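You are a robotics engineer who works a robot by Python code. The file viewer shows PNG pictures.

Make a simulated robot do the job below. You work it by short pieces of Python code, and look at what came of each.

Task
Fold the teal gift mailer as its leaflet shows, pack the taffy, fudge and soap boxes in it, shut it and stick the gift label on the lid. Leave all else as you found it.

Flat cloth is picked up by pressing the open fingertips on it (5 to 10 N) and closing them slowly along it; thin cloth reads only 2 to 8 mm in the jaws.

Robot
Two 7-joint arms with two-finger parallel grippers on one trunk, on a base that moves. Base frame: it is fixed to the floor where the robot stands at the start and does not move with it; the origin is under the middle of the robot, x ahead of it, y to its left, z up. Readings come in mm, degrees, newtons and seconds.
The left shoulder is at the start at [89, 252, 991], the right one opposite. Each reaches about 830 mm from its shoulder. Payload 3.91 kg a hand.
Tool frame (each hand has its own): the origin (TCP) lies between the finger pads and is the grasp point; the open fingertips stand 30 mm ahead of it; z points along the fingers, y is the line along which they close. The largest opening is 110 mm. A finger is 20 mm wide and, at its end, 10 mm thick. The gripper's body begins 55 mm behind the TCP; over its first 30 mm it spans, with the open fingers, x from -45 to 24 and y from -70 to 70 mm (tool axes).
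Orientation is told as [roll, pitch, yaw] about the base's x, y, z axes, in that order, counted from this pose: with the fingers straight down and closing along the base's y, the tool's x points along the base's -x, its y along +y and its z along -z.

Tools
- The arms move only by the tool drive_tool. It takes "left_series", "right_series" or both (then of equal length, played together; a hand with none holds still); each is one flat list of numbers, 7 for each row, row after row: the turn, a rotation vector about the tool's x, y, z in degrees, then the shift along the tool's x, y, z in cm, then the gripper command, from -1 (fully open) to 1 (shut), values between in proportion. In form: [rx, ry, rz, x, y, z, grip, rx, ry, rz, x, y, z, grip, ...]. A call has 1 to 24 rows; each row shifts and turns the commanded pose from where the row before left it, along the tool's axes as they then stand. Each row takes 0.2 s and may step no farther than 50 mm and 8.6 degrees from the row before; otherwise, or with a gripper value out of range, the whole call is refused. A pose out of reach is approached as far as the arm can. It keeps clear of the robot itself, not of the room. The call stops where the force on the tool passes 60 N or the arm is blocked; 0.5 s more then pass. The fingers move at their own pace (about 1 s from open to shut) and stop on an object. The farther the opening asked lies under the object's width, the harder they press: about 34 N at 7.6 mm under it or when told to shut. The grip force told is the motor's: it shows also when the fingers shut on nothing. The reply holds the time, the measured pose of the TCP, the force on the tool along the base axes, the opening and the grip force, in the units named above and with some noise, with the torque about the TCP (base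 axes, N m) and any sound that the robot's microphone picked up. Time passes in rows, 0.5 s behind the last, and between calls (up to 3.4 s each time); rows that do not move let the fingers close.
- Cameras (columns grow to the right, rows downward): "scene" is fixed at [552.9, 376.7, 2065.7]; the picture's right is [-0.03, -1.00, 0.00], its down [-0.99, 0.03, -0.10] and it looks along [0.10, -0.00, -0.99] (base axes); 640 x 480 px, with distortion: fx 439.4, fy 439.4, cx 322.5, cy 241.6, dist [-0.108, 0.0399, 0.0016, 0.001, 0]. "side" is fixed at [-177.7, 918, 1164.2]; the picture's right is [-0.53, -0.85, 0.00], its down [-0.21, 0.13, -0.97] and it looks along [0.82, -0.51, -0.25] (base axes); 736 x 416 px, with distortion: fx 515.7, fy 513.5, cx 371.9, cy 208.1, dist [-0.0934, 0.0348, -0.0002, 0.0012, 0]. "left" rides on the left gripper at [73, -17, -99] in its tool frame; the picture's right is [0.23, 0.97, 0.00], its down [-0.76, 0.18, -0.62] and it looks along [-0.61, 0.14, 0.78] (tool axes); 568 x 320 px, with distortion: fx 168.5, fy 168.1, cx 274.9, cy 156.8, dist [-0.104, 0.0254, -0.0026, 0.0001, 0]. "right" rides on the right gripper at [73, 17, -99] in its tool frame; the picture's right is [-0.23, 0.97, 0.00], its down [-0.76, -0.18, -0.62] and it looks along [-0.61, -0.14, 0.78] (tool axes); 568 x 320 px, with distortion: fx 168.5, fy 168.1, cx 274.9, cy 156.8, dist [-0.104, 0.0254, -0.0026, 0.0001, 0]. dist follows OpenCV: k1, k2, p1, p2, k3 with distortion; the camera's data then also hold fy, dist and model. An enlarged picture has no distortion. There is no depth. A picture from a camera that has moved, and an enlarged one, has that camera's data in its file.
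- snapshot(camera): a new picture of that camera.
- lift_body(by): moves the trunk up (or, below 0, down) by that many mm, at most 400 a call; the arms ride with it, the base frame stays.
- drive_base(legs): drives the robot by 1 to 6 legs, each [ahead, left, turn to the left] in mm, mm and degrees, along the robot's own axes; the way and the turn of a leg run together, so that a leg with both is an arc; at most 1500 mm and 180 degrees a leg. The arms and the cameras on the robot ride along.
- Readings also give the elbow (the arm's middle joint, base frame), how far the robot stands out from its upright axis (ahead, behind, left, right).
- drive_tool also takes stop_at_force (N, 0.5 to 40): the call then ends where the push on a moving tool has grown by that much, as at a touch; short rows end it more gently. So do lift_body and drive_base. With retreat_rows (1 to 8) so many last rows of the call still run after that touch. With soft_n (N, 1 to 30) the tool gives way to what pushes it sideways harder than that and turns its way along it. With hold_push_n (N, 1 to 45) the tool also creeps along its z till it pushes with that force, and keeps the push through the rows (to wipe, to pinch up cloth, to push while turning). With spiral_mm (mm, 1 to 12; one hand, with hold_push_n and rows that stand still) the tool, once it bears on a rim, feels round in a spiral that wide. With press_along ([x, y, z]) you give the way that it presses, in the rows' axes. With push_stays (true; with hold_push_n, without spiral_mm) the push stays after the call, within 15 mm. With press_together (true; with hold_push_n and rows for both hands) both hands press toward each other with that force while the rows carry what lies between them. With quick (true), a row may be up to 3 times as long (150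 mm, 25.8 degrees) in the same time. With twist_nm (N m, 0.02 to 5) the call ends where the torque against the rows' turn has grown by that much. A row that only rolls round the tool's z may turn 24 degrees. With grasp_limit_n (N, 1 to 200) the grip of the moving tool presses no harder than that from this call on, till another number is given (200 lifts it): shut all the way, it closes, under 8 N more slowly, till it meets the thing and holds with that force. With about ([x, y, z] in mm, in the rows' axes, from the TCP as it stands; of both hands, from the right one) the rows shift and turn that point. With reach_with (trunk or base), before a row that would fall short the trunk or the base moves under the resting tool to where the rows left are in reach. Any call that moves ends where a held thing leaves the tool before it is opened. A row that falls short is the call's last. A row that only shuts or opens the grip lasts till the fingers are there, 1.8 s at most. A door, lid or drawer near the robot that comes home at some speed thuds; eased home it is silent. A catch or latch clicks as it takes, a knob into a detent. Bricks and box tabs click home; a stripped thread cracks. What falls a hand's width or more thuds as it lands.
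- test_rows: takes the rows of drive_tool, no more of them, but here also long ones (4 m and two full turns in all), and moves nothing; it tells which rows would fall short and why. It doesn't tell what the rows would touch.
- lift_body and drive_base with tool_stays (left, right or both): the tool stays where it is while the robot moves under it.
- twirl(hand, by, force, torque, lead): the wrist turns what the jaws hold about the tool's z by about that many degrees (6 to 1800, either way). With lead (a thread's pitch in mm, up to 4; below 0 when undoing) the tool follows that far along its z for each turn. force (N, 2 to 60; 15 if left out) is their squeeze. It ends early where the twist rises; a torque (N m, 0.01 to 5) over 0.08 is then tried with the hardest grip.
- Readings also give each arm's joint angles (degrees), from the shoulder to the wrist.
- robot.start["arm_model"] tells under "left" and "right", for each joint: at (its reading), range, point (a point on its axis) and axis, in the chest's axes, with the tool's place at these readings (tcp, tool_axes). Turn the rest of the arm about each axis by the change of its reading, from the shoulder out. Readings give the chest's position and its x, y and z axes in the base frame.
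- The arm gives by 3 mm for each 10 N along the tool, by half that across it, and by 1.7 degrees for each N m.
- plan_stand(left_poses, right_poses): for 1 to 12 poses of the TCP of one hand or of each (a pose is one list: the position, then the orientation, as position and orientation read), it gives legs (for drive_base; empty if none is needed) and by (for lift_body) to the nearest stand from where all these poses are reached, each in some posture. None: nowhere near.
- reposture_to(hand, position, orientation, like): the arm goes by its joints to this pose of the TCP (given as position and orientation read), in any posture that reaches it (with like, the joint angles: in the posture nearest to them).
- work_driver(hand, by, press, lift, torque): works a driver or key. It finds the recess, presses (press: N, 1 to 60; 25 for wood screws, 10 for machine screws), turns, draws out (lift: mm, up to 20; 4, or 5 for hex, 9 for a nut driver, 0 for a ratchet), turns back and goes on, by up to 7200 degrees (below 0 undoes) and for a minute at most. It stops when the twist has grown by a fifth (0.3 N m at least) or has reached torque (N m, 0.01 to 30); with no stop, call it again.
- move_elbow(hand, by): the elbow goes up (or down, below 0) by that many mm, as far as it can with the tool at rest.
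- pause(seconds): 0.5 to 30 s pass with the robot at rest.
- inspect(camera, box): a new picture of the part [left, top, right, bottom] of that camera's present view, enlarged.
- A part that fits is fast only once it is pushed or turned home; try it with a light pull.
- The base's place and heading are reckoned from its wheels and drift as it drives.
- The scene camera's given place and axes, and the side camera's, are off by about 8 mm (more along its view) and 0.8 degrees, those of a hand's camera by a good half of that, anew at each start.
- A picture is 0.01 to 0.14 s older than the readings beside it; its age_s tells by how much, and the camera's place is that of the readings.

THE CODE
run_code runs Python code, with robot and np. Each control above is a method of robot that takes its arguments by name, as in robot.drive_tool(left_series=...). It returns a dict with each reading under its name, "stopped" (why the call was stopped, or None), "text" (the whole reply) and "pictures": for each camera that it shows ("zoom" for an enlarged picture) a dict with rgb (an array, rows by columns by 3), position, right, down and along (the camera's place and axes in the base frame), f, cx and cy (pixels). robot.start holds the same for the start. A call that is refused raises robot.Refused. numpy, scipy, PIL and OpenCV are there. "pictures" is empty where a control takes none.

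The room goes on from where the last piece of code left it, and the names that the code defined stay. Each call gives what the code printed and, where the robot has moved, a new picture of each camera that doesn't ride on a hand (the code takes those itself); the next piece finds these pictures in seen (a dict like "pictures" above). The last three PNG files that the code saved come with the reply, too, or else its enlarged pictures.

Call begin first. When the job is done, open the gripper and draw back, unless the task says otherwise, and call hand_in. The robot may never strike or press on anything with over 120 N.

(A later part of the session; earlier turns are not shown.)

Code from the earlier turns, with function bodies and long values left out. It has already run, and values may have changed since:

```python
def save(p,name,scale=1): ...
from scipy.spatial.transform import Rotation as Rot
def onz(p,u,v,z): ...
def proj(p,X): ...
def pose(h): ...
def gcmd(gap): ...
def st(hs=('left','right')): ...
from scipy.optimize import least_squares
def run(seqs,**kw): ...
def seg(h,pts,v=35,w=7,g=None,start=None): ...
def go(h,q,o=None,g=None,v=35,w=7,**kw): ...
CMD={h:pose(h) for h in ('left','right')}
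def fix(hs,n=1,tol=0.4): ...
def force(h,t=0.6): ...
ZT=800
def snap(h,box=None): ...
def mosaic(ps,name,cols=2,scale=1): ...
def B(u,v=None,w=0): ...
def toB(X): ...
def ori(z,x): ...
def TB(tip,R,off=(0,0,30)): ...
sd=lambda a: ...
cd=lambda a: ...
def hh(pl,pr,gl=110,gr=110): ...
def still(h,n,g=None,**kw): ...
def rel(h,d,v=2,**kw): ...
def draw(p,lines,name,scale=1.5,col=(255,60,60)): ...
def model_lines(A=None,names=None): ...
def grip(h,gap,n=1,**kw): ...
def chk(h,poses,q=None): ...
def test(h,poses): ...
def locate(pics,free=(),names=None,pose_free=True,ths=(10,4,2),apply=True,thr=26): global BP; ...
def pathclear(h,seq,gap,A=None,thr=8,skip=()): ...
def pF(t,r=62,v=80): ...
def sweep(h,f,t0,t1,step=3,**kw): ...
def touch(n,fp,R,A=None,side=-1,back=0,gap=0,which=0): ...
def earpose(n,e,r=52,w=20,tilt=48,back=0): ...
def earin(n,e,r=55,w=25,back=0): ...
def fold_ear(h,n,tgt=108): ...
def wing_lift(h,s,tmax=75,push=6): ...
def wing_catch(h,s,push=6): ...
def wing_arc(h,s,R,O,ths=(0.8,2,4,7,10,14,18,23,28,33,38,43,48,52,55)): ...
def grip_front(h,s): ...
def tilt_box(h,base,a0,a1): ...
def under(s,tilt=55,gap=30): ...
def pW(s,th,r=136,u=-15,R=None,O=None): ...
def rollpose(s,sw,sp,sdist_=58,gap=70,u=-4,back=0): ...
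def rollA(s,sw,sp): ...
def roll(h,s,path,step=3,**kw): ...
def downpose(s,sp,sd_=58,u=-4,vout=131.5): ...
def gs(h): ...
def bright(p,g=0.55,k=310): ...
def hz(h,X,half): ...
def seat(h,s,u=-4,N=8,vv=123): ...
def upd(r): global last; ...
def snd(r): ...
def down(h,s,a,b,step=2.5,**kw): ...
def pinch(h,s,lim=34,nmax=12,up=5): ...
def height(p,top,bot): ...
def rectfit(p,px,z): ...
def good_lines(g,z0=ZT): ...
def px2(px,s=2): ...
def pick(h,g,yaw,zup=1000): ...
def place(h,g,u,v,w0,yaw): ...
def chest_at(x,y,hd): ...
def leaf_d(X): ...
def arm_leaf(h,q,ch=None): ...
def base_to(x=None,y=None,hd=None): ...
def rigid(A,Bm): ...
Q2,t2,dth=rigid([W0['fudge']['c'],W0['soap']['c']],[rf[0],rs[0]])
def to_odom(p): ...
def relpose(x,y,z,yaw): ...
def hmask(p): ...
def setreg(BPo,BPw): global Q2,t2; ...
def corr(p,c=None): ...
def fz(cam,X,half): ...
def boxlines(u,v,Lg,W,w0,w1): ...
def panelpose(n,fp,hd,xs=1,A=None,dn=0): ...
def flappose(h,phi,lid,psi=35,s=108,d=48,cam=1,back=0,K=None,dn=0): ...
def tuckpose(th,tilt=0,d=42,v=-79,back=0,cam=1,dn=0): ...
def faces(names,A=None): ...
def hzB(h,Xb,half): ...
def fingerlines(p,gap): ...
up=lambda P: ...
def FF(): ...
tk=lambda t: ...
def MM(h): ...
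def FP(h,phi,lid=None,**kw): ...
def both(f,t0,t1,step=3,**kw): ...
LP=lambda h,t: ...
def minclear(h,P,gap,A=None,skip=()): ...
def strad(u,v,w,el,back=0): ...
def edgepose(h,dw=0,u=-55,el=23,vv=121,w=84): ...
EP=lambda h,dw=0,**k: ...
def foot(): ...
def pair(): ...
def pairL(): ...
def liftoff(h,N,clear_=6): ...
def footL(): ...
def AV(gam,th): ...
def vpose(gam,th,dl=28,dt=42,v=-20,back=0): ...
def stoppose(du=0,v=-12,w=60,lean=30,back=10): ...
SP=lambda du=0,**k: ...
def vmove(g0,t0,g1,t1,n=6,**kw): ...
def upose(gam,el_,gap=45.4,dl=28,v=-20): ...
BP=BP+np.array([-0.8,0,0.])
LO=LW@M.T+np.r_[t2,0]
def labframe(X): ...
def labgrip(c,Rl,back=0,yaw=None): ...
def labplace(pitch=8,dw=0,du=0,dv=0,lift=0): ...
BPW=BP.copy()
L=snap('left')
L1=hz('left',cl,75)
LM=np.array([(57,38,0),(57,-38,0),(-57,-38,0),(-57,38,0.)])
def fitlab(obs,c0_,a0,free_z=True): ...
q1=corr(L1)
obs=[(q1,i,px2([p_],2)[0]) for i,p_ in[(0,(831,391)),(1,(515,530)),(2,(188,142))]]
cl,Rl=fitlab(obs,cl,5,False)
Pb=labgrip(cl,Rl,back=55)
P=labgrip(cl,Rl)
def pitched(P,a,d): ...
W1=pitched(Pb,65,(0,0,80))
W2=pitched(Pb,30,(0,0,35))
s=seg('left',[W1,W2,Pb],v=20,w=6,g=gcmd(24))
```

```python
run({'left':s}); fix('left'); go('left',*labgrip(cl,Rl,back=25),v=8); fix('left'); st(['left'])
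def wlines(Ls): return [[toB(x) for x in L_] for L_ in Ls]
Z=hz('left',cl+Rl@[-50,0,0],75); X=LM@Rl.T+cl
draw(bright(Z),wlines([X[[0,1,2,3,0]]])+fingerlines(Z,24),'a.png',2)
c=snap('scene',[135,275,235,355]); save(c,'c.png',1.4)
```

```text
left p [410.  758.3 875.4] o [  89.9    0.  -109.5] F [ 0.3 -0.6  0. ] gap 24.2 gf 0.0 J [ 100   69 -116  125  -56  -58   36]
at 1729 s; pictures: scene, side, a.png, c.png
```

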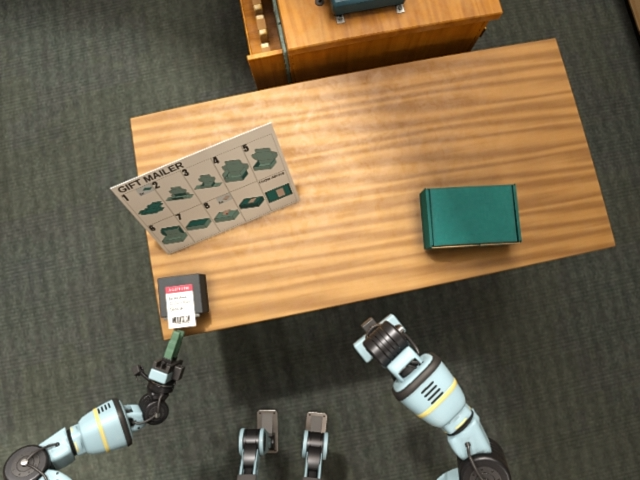

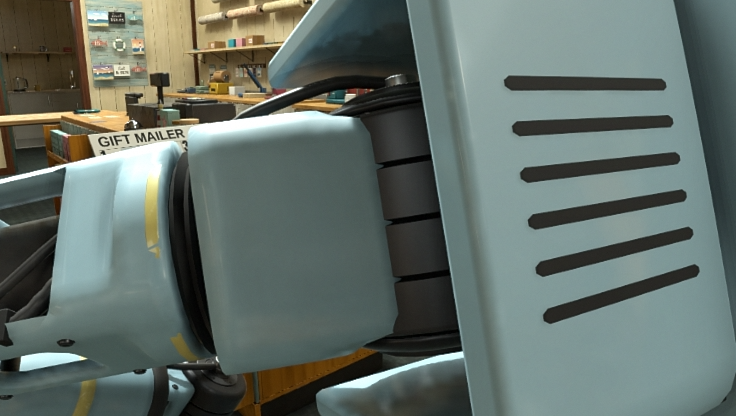

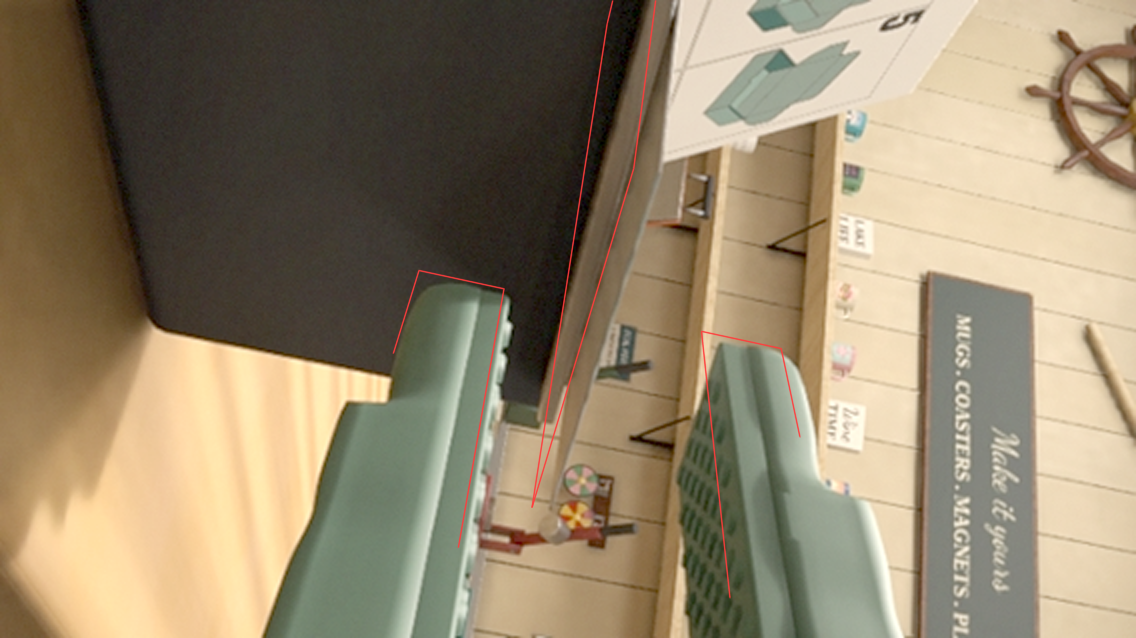

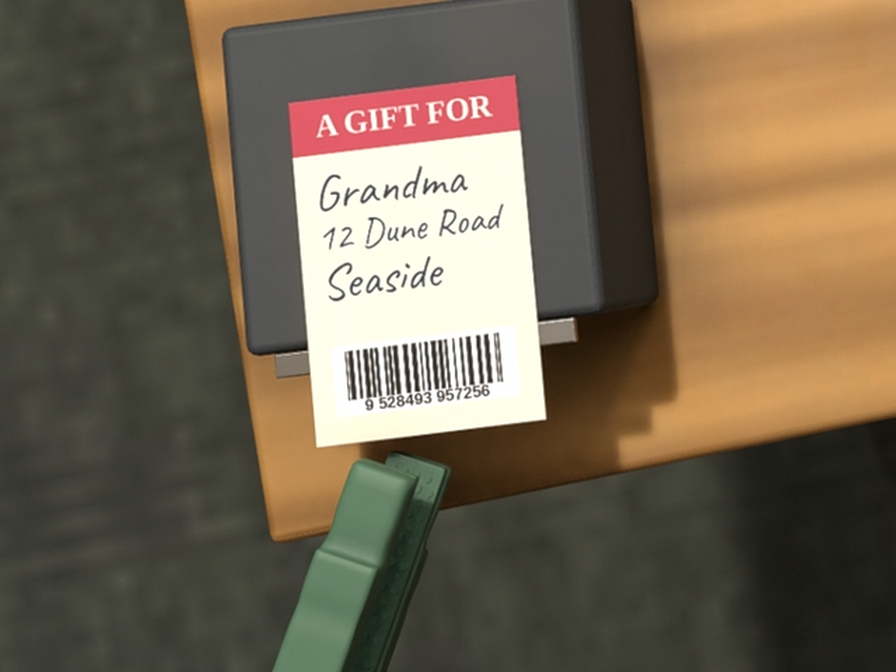

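```python
cl=cl+[0,0,1.6]
r=go('left',*labgrip(cl,Rl),v=4,stop_at_force=4); fix('left'); grip('left',8,n=3); st(['left'])
Z=hz('left',cl+Rl@[-50,0,0],55); X=LM@Rl.T+cl
draw(bright(Z),wlines([X[[0,1,2,3,0]]])+fingerlines(Z,8),'a.png',2)
c=snap('scene',[135,275,235,355]); save(c,'c.png',1.4)
```

```text
left p [433.4 750.5 875.5] o [  90.3    0.1 -109.4] F [-0.8  0.5  0.2] gap 7.7 gf 0.1 J [ 101   66 -116  122  -55  -57   37]
at 1733 s; pictures: scene, side, a.png, c.png
```

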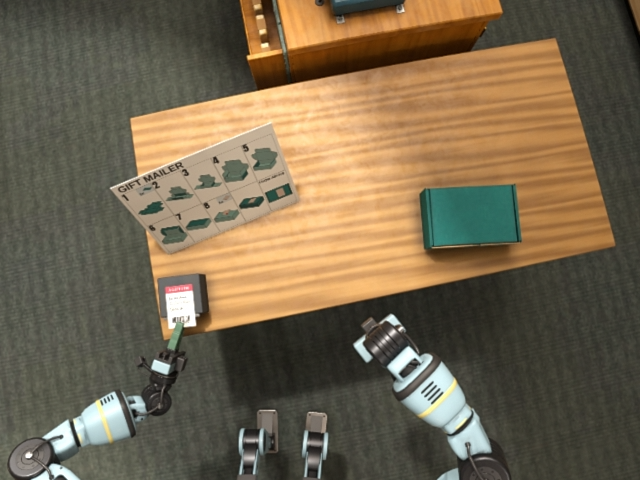

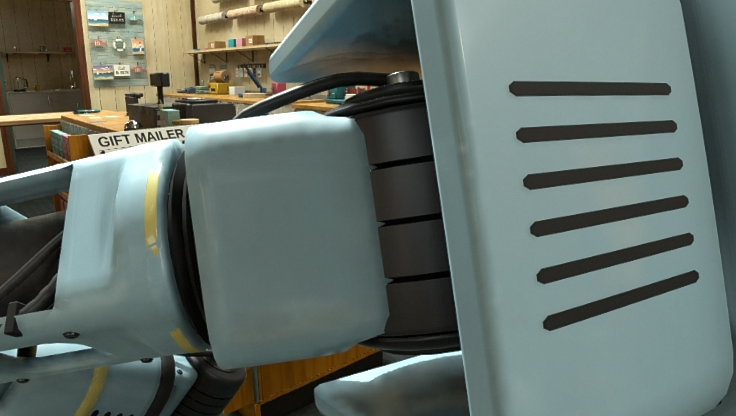

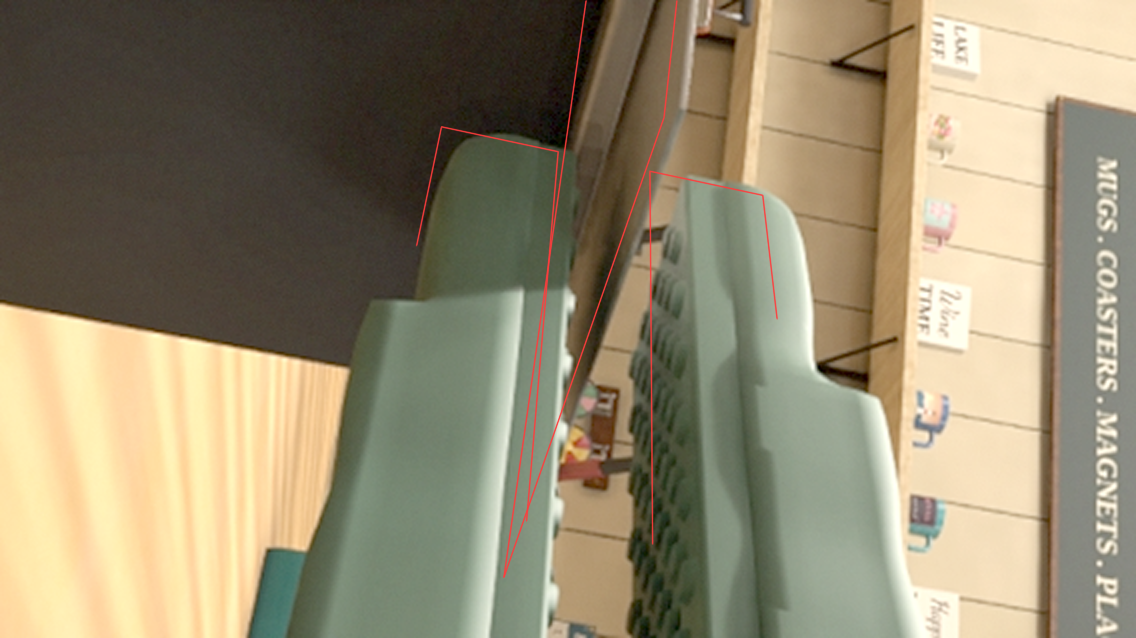

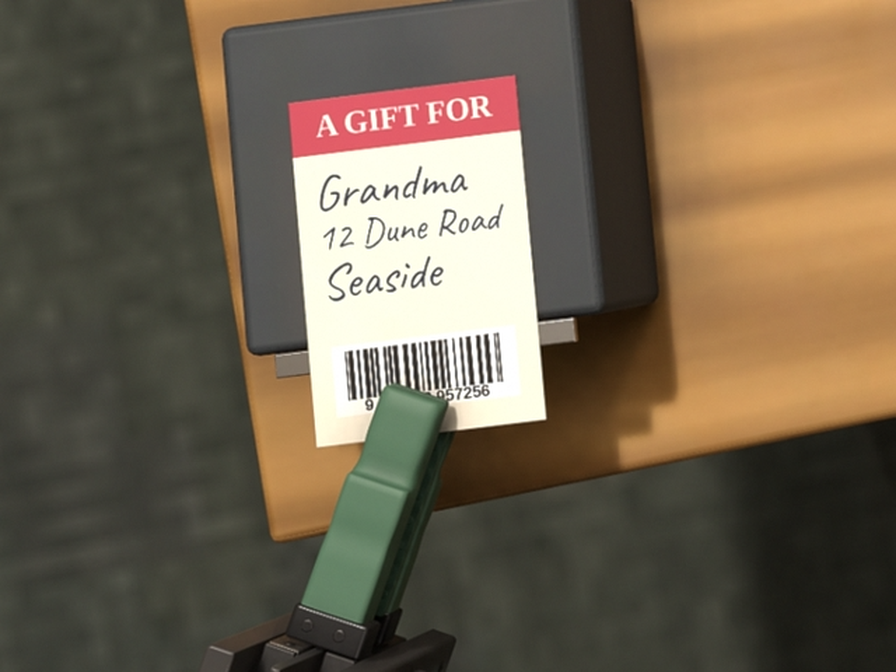

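```python
p,R=CMD['left']; go('left',p+R[:,2]*2+[0,0,-0.3],v=2)
still('left',4,g=1.,grasp_limit_n=30); print(force('left'),gs('left'))
pG,RG=pose('left')
Rrel=RG.T@Rl; prel=RG.T@(cl-pG); print(np.round(prel,1))
for k in range(3):
    r=go('left',CMD['left'][0]+[0,0,3],v=1,stop_at_force=7); print(k,force('left'),gs('left'))
    if r['stopped']: break
Z=hz('left',cl+Rl@[-30,0,0],110); save(bright(Z),'a.png',2)
c=snap('scene',[135,265,235,345]); save(c,'c.png',1.4)
```

```text
[-0.3  0.   0.1] F [-0.3  0.   0.1] gap 0.0 gf 31.6 tip [-259.4  817.5   74.8]
[16.2  1.  66.6]
0 [ 0.6 -0.6 -0.1] F [ 0.6 -0.6 -0.1] gap 0.0 gf 32.1 tip [-258.7  816.6   78.6]
1 [-0.7  0.1  0.2] F [-0.7  0.1  0.2] gap 0.0 gf 31.8 tip [-260.3  816.2   80.7]
2 [-0.3  1.3  0.9] F [-0.3  1.3  0.9] gap 0.0 gf 31.6 tip [-259.1  815.2   84.3]
at 1740 s; pictures: scene, side, a.png, c.png
```

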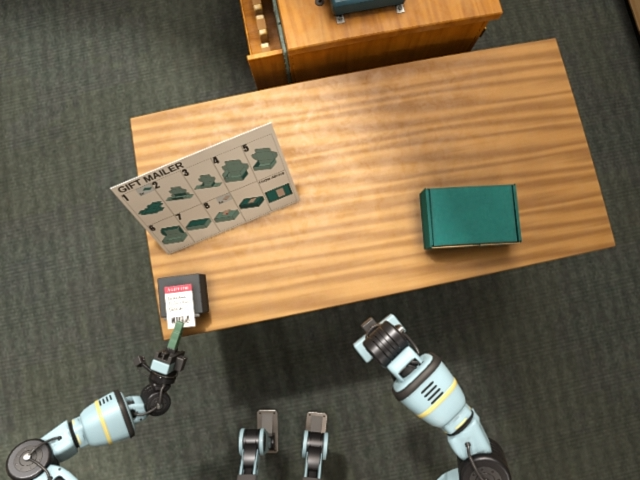

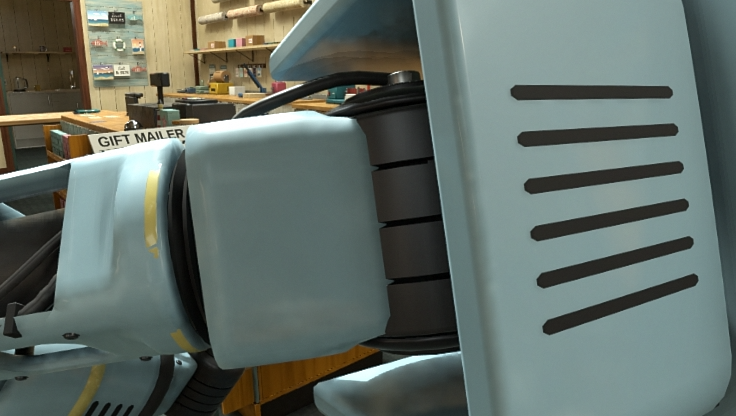

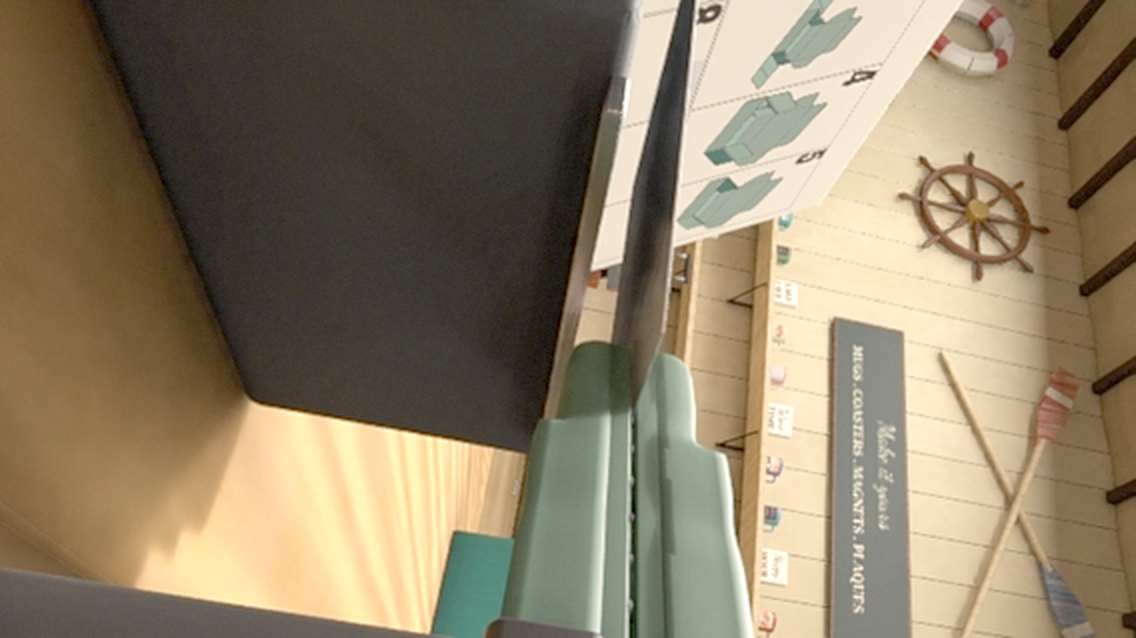

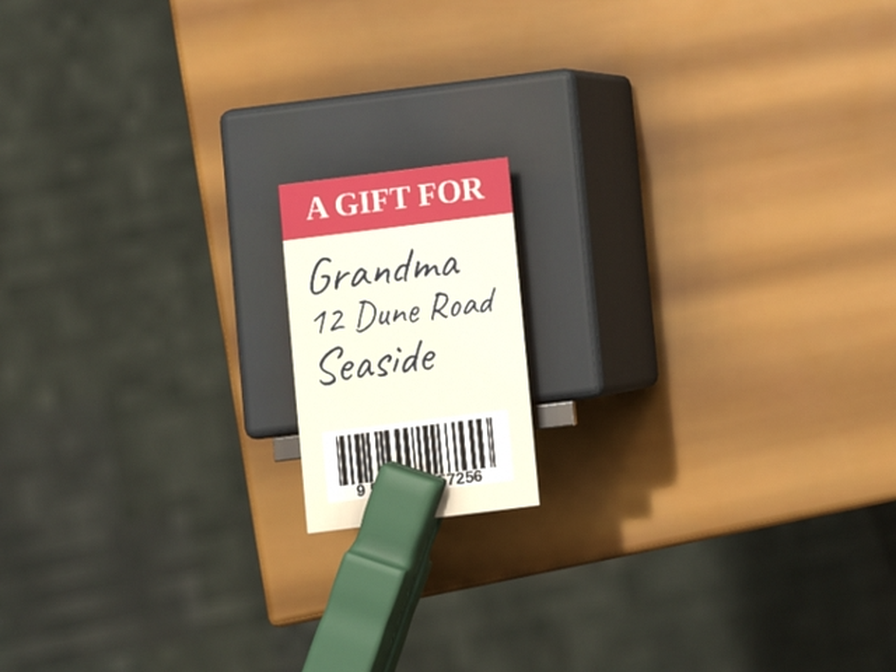

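```python
p,R=CMD['left']; go('left',p+[0,0,30],v=8); go('left',p+[15,-40,75],v=15); st(['left'])
Z1=snap('left')
base_to(-105,-50); print(gs('left'))
c=snap('scene'); 
base_to(150,-50); st()
L=snap('left'); Rr=snap('right'); mosaic([bright(L),bright(Rr)],'a.png',1,1.7)
```

```text
left p [449.  709.8 962.6] o [  90.3    0.1 -109.4] F [0.  0.1 0.3] gap 0.0 gf 32.1 J [ 112   64 -112  129  -35  -57   23]
None [-104.4, -56.6, -3.8]
F [-0.1  0.1 -0.7] gap 0.0 gf 31.6 tip [-251.  199.  161.]
None [156.9, -47.2, -3.5]
left p [712.4 142.1 959.7] o [  90.2    0.  -109.2] F [ 0.7 -0.4 -0.1] gap 0.0 gf 31.7 J [ 112   64 -112  129  -35  -57   23]
right p [ 699.2 -337.   999.5] o [-0.2 -0.2 37.1] F [ 0.5  1.  -0.2] gap 0.0 gf 24.1 J [ 141   41 -108   90  106  -87    5]
at 1750 s; pictures: scene, side, a.png
```

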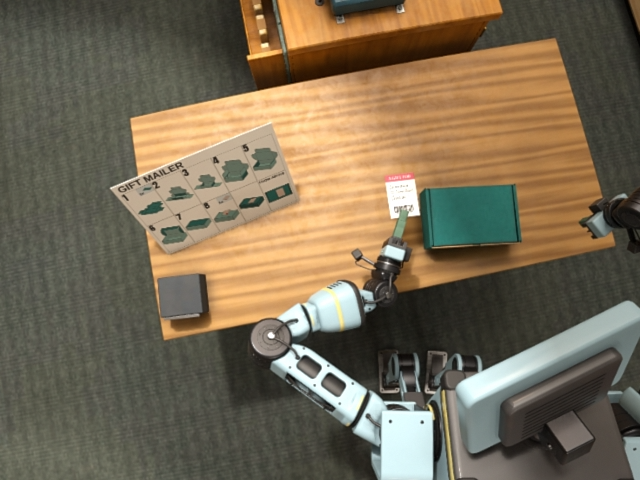

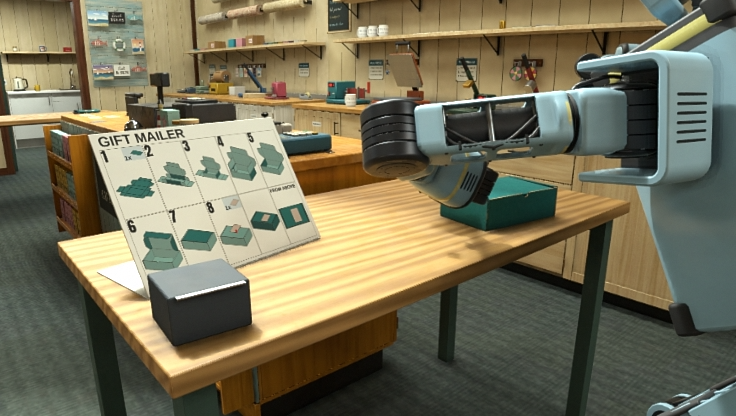

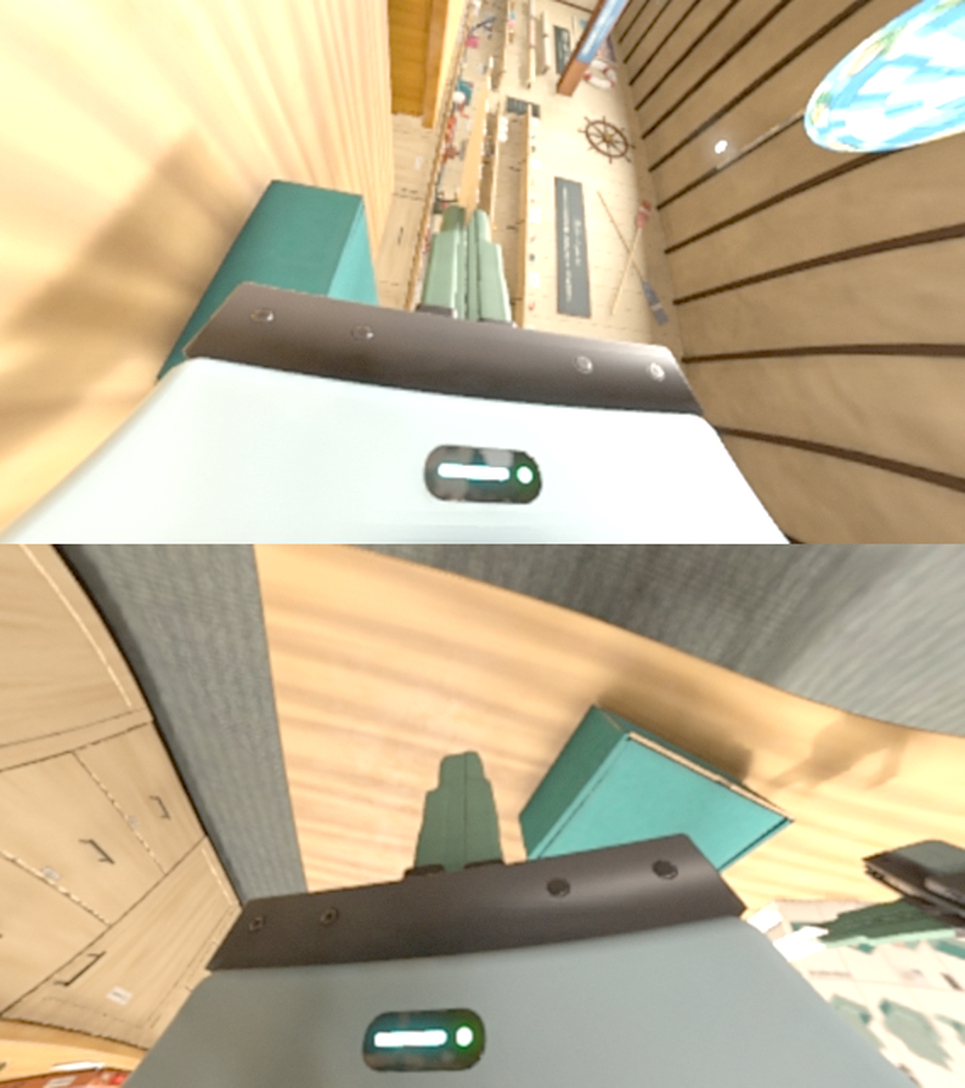

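```python
OUT=['base','F','K','lid','sL','sR','pL','pR']
Lz=hzB('left',(0,100,40),110); Rz=hzB('right',(0,0,60),130)
x=locate([Lz,Rz],names=OUT,ths=(20,10,4,2)); print(BP); setreg(BP,BPW)
mosaic([draw(bright(Lz),model_lines(names=OUT),None,1.4),draw(bright(Rz),model_lines(names=OUT),None,1.4)],'a.png',1)
def heldlab(P=None):
    p,R=P or pose('left'); return p+R@prel,R@Rrel
c_,R_=heldlab(); X=LM@R_.T+c_
S=fz('scene',(c_+B(0,0,80))/2,100); draw(S,model_lines(names=OUT)+wlines([X[[0,1,2,3,0]]]),'b.png',1.6)
```

```text
locate d [2.68, -7.01, 0.69] n [208, 183] med [0.23, 0.63]
[741.2 -77.7   1.7]
at 1750 s; pictures: a.png, b.png
```

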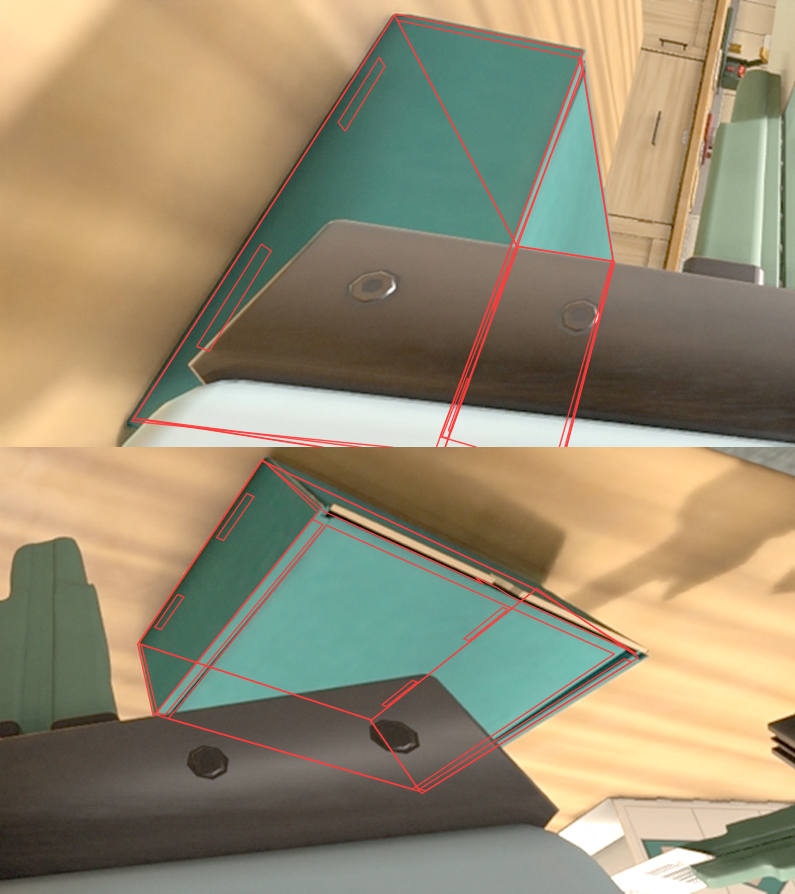

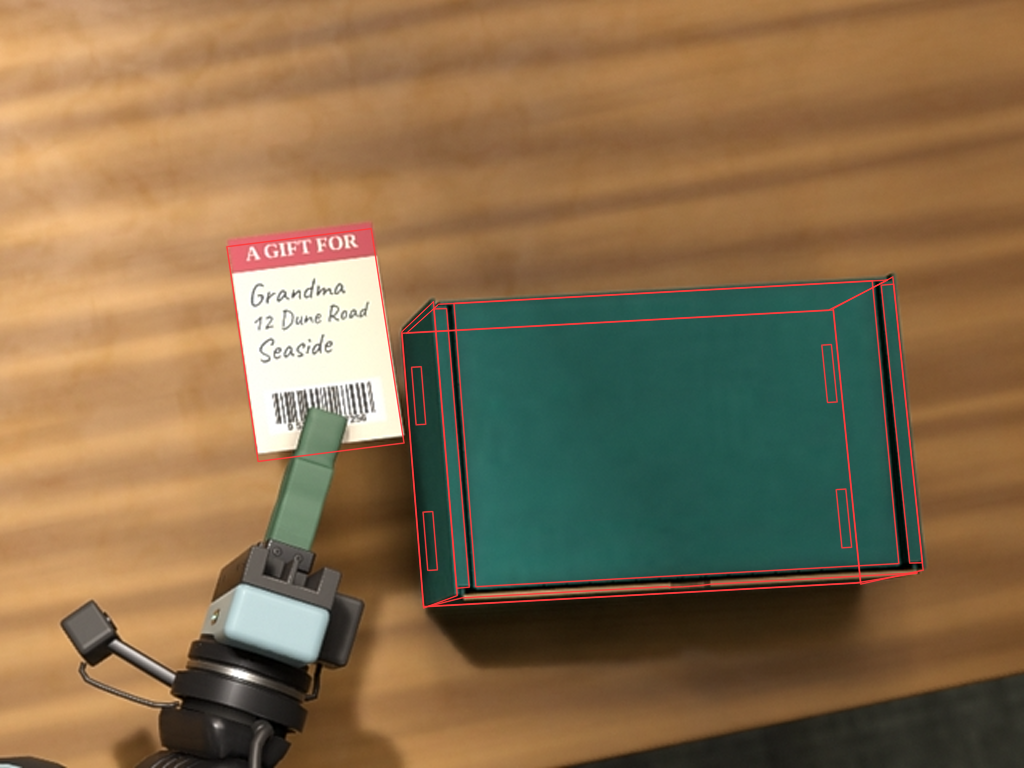

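```python
def handfor(c_,R_):
    R=R_@Rrel.T; return c_-R@prel,R
LPOSE=lambda **k:handfor(*labplace(pitch=6.5,**k))
s=seg('left',[LPOSE(dw=60,du=-3),LPOSE(dw=10,du=-3)],v=20,w=4); print(pathclear('left',s,0,thr=8)); chk('left',s[::5]+[LPOSE()]); print(minclear('left',LPOSE(),0))
run({'left':s}); fix('left'); upd(robot.pause(seconds=0.6)); print(gs('left'))
c_,R_=heldlab(); X=LM@R_.T+c_; print(np.round([toB(x) for x in X],1))
tgt=[(57,18,81),(57,-58,81),(-57,-58,78),(-57,18,78),(57,18,81)]
S=fz('scene',B(0,0,80),60); save(S,'b.png',1.6)
Lz=hzB('left',(20,-10,85),110); draw(bright(Lz),model_lines(names=['lid'])+wlines([X[[0,1,2,3,0]]]),'a.png',2)
D=fz('side',B(0,-20,80),70); save(bright(D),'c.png',1.5)
```

```text
[]
left [709. 123. 959.] [ 112.   61. -112.  130.  -33.  -60.   22.] 0.0 elbow [ 440.  461. 1069.]
left [692.  28. 957.] [ 110.   44. -109.  130.  -24.  -72.   16.] 0.0 elbow [ 505.  392. 1054.]
left [675. -67. 954.] [ 108.   27. -105.  125.  -17.  -81.   13.] 0.0 elbow [ 549.  304. 1039.]
left [675. -86. 894.] [ 102.   23. -109.  117.  -24.  -79.   17.] 0.0 elbow [ 546.  281. 1003.]
[(1.1, 'fing-lid'), (1.3, 'fing-F'), (2.9, 'fing-tuck')]
F [0.7 0.1 0.2] gap 0.0 gf 32.1 tip [-41.5 -17.3  99.3]
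[[ 54.9  20.3  90. ]
 [ 55.2 -55.7  89.7]
 [-58.1 -56.1 102.3]
 [-58.4  19.9 102.5]]
at 1754 s; pictures: scene, side, b.png, a.png, c.png
```

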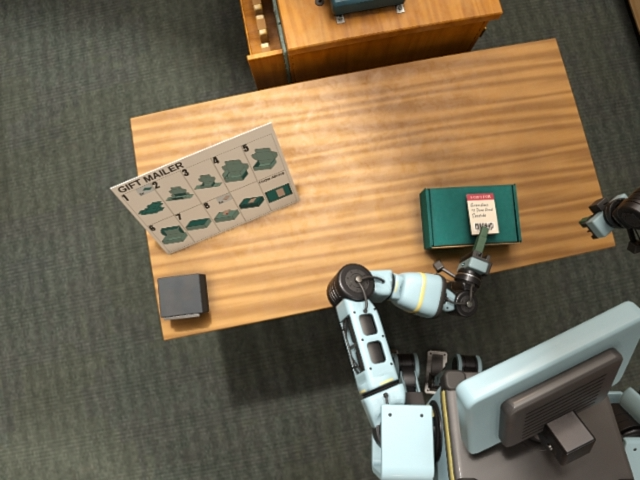

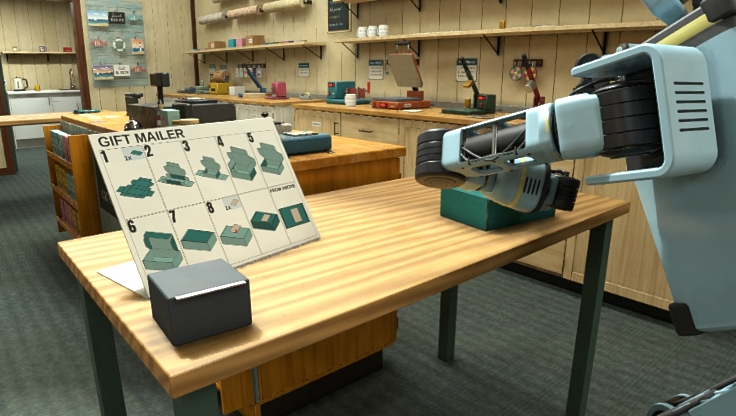

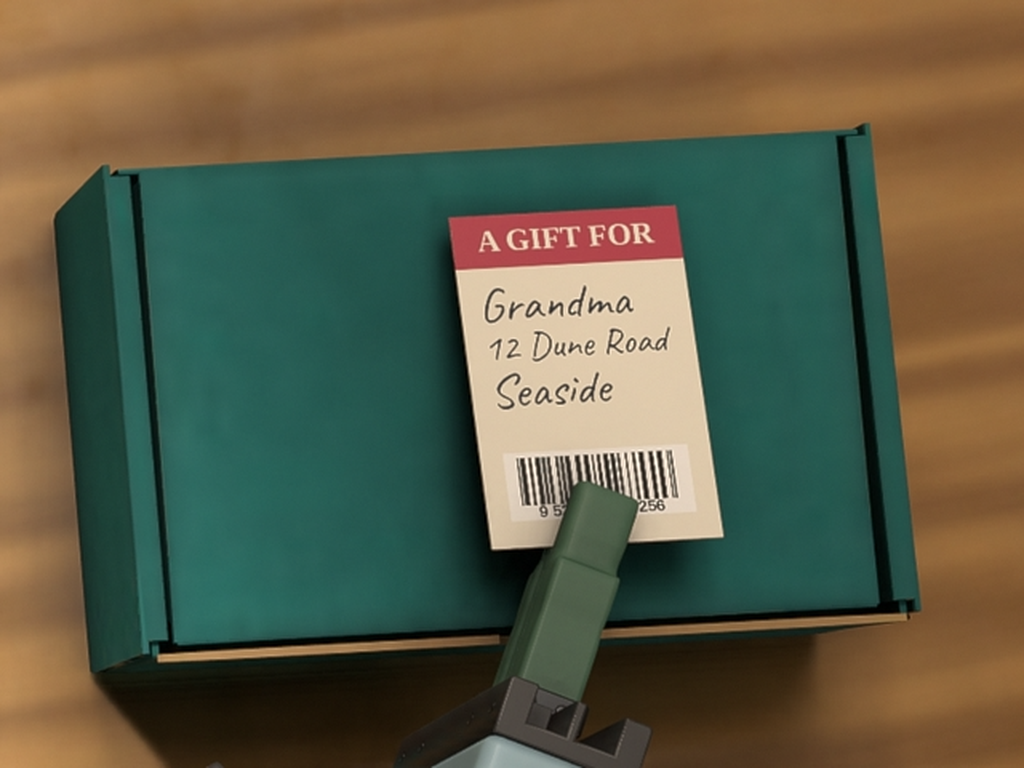

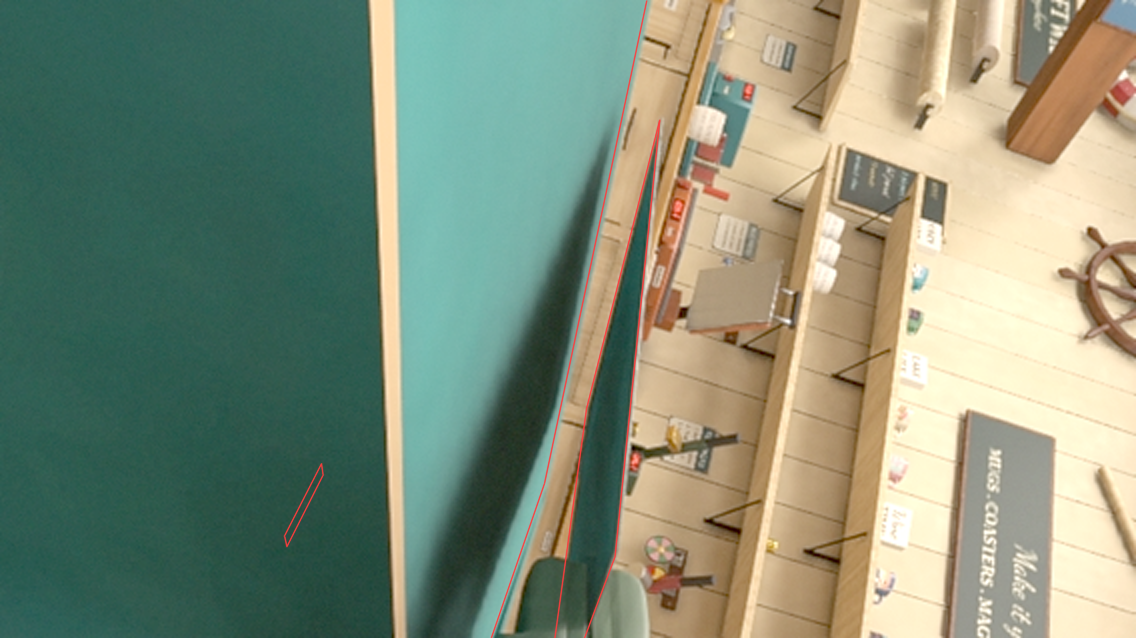

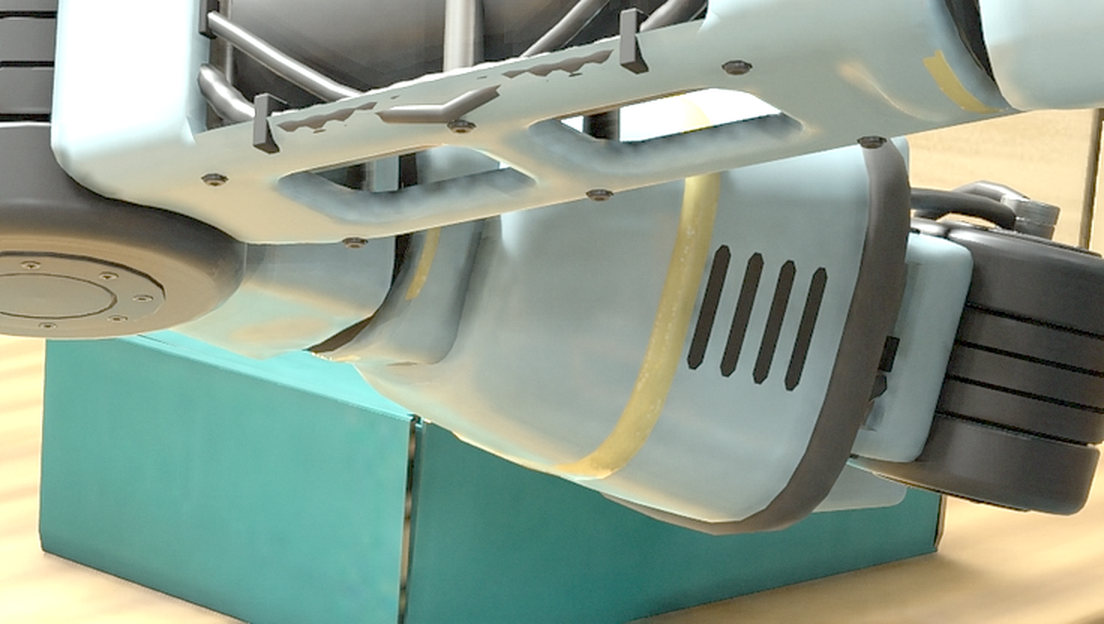

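```python
q=corr(S)
lidc=np.array([toB(onz(q,*px2([p_],1.6)[0],ZT+w)) for p_,w in[((138,173),81),((836,132),81),((878,606),77),((174,644),77)]])
labc=np.array([toB(onz(q,*px2([p_],1.6)[0],ZT+w)) for p_,w in[((448,217),90),((677,206),90),((724,537),102.4),((492,549),102.4)]])
print(np.round(lidc,1)); print(np.round(labc,1)); d=labc.mean(0)-lidc.mean(0); print('rel',np.round(d,1))
ang=lambda X:np.degrees(np.arctan2(*(X[0]+X[1]-X[2]-X[3])[[1,0]])); print(ang(lidc),ang(labc))
DU=-3+(-0.3-d[0]-1.0); DV=(-20-d[1]); print(DU,DV)
r=go('left',*LPOSE(dw=4,du=DU,dv=DV),v=2,stop_at_force=3); fix('left'); print(gs('left'))
Lz=hzB('left',(30,-10,83),80); save(bright(Lz),'a.png',2)
c_,R_=heldlab(); print(np.round([toB(x) for x in LM@R_.T+c_],1))
```

```text
[[  80.2  118.    81. ]
 [  81.4 -118.2   81. ]
 [ -79.2 -117.9   77. ]
 [ -79.   117.8   77. ]]
[[ 57.7  18.2  90. ]
 [ 57.2 -58.5  90. ]
 [-55.8 -58.2 102.4]
 [-55.6  18.  102.4]]
rel [  0.  -20.   17.2]
-0.02116833647229281 -0.03135959065384141
-4.325832251791787 0.030947199839538087
F [-0.1 -0.6 -0.1] gap 0.0 gf 31.6 tip [-42.  -19.4  94.5]
[[ 54.5  17.9  84.8]
 [ 54.6 -58.1  85.2]
 [-58.7 -58.2  97.8]
 [-58.8  17.8  97.4]]
at 1756 s; pictures: scene, side, a.png
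```

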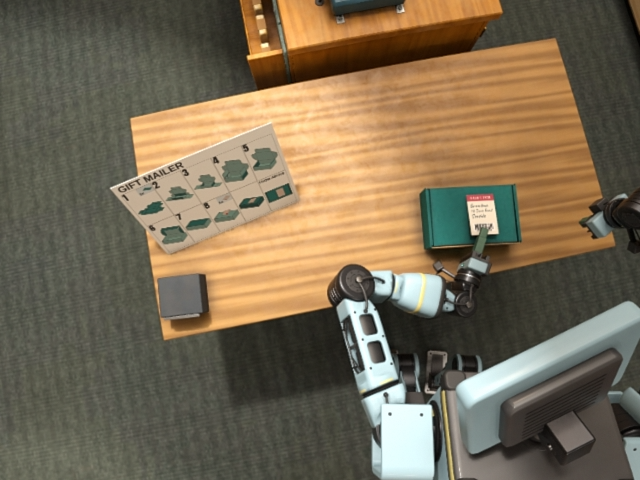

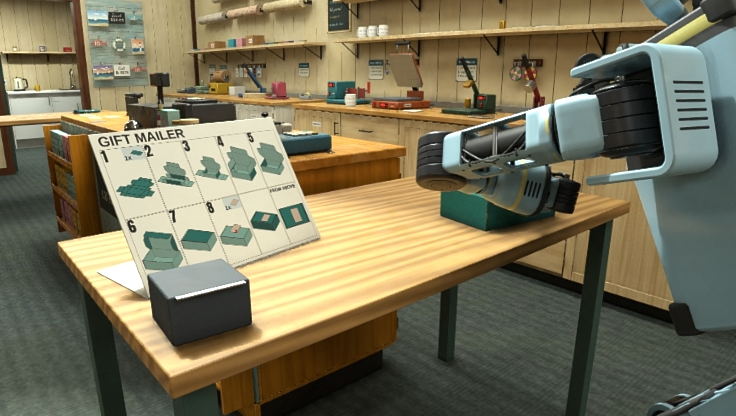

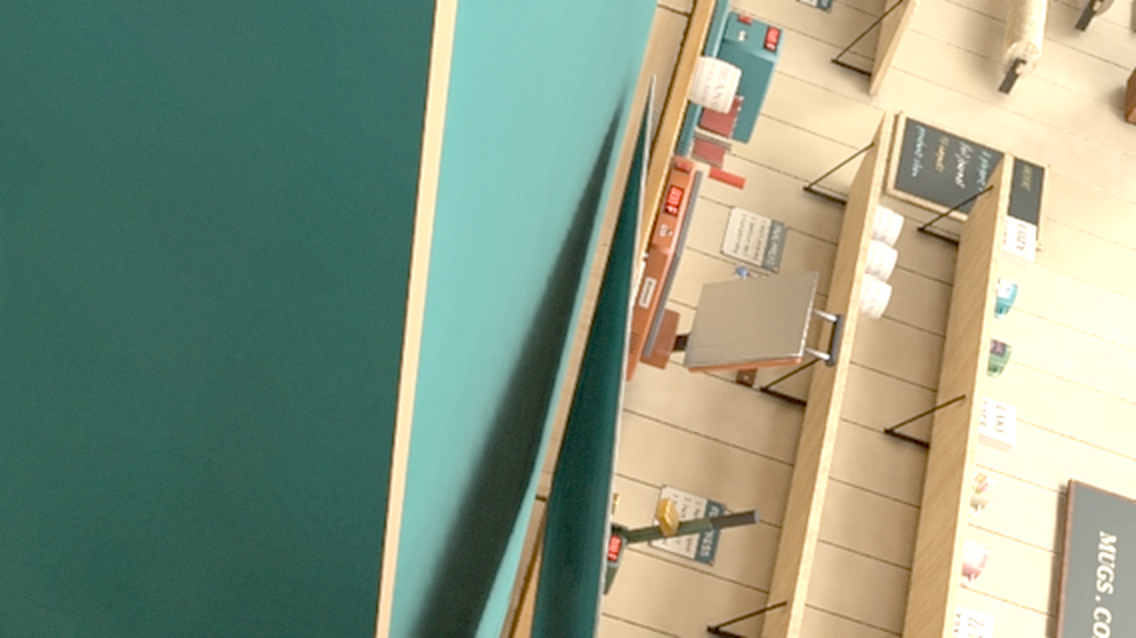

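```python
Rp=ori((0.12,sd(35),-cd(35)),(0,-1,0))
PP=lambda u,v,w:TB((u,v,w),Rp,(10,0,30))
s=seg('right',[PP(40,-120,150),PP(48,-20,105)],v=20,g=1.); print(pathclear('right',s,0,thr=10),min(hh(CMD['left'],x[:2],0,0) for x in s)); chk('right',s[::4]+[PP(48,-20,82)])
run({'right':s}); fix('right')
r=go('left',*LPOSE(dw=0.8,du=DU,dv=DV),v=1,stop_at_force=2.5); print(gs('left'))
A1=hzB('left',(30,-10,83),80)
p,R=CMD['left']; run({'left':[(p+[0,0,1.5],R,gcmd(6))]*3}); print(gs('left'))
A2=hzB('left',(30,-10,83),80); mosaic([bright(A1),bright(A2)],'a.png',2)
Rr=hzB('right',(0,-20,85),110); save(bright(Rr),'b.png',1.8)
```

```text
[] 71.86784437798713
right [ 707. -324.  998.] [ 140.   41. -106.   89.  106.  -84.   -1.] 0.0 elbow [ 452. -518. 1191.]
right [ 740. -271.  990.] [133.  39. -99.  86. 108. -73. -24.] 0.0 elbow [ 467. -509. 1165.]
right [ 773. -219.  982.] [124.  34. -91.  76. 114. -68. -54.] 0.0 elbow [ 490. -484. 1127.]
right [ 783. -155.  958.] [120.  26. -90.  70. 114. -64. -59.] 0.0 elbow [ 513. -443. 1108.]
right [ 786. -105.  912.] [116.  19. -91.  67. 112. -58. -57.] 0.0 elbow [ 526. -407. 1087.]
F [-0.1  0.2  0.6] gap 0.0 gf 32.0 tip [-44.2 -19.4  92.5]
F [-0.6  1.3  2. ] gap 5.8 gf 0.2 tip [-43.4 -18.   94.1]
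at 1762 s; pictures: scene, side, a.png, b.png
```

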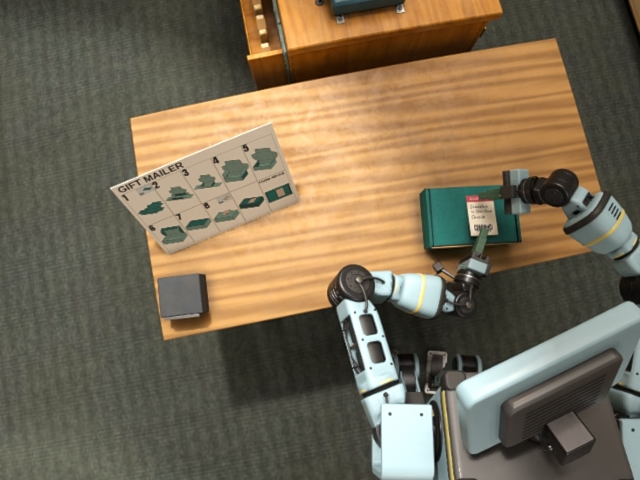

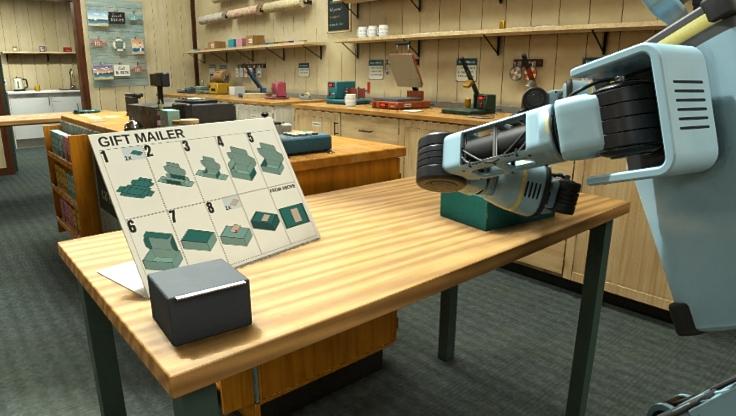

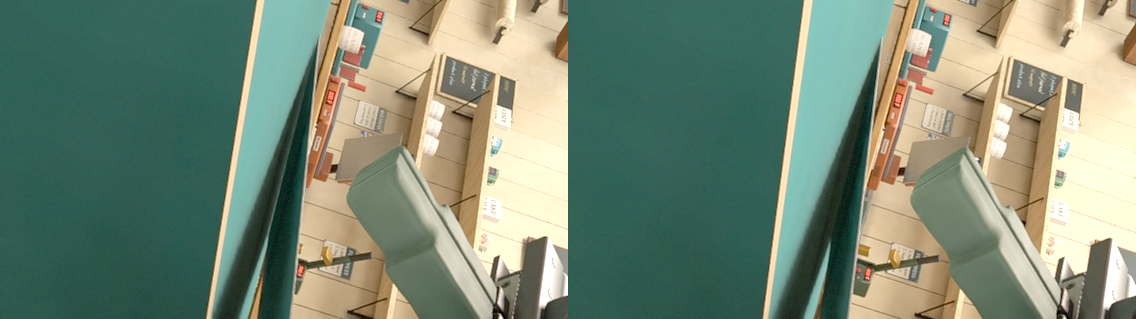

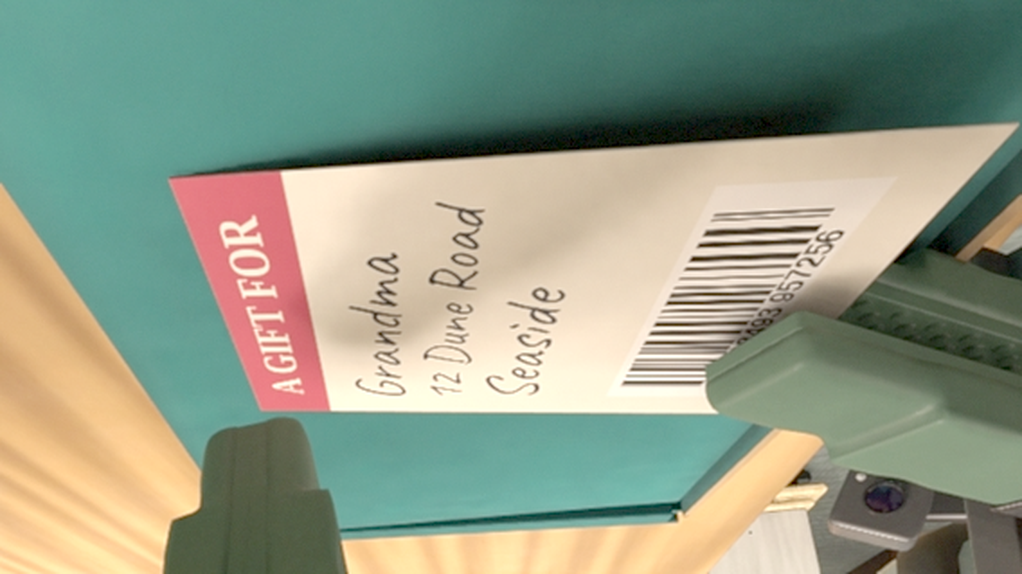

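```python
def redpos():
    S=fz('scene',B(0,0,80),60); im=np.asarray(S['rgb']).astype(int)
    m=((im[...,0]>170)&(im[...,1]>160)&(im[...,2]>120)&(im[...,0]-im[...,2]<70)).astype(np.uint8)
    ys,xs=np.nonzero(m[100:370,260:470]); return S,(xs.min()+260,ys.min()+100,xs.max()+260,ys.max()+100)
S1,b1=redpos()
rel('left',(-5,0,0.5),v=2.5); upd(robot.pause(seconds=0.5)); print(gs('left'))
S2,b2=redpos(); print(b1,b2); mosaic([S1,S2],'a.png',2)
```

```text
F [ 2.4 -0.5  3.5] gap 5.8 gf 0.1 tip [-49.2 -18.3  94.3]
(np.int64(282), np.int64(151), np.int64(426), np.int64(349)) (np.int64(284), np.int64(158), np.int64(426), np.int64(356))
at 1763 s; pictures: scene, side, a.png
```

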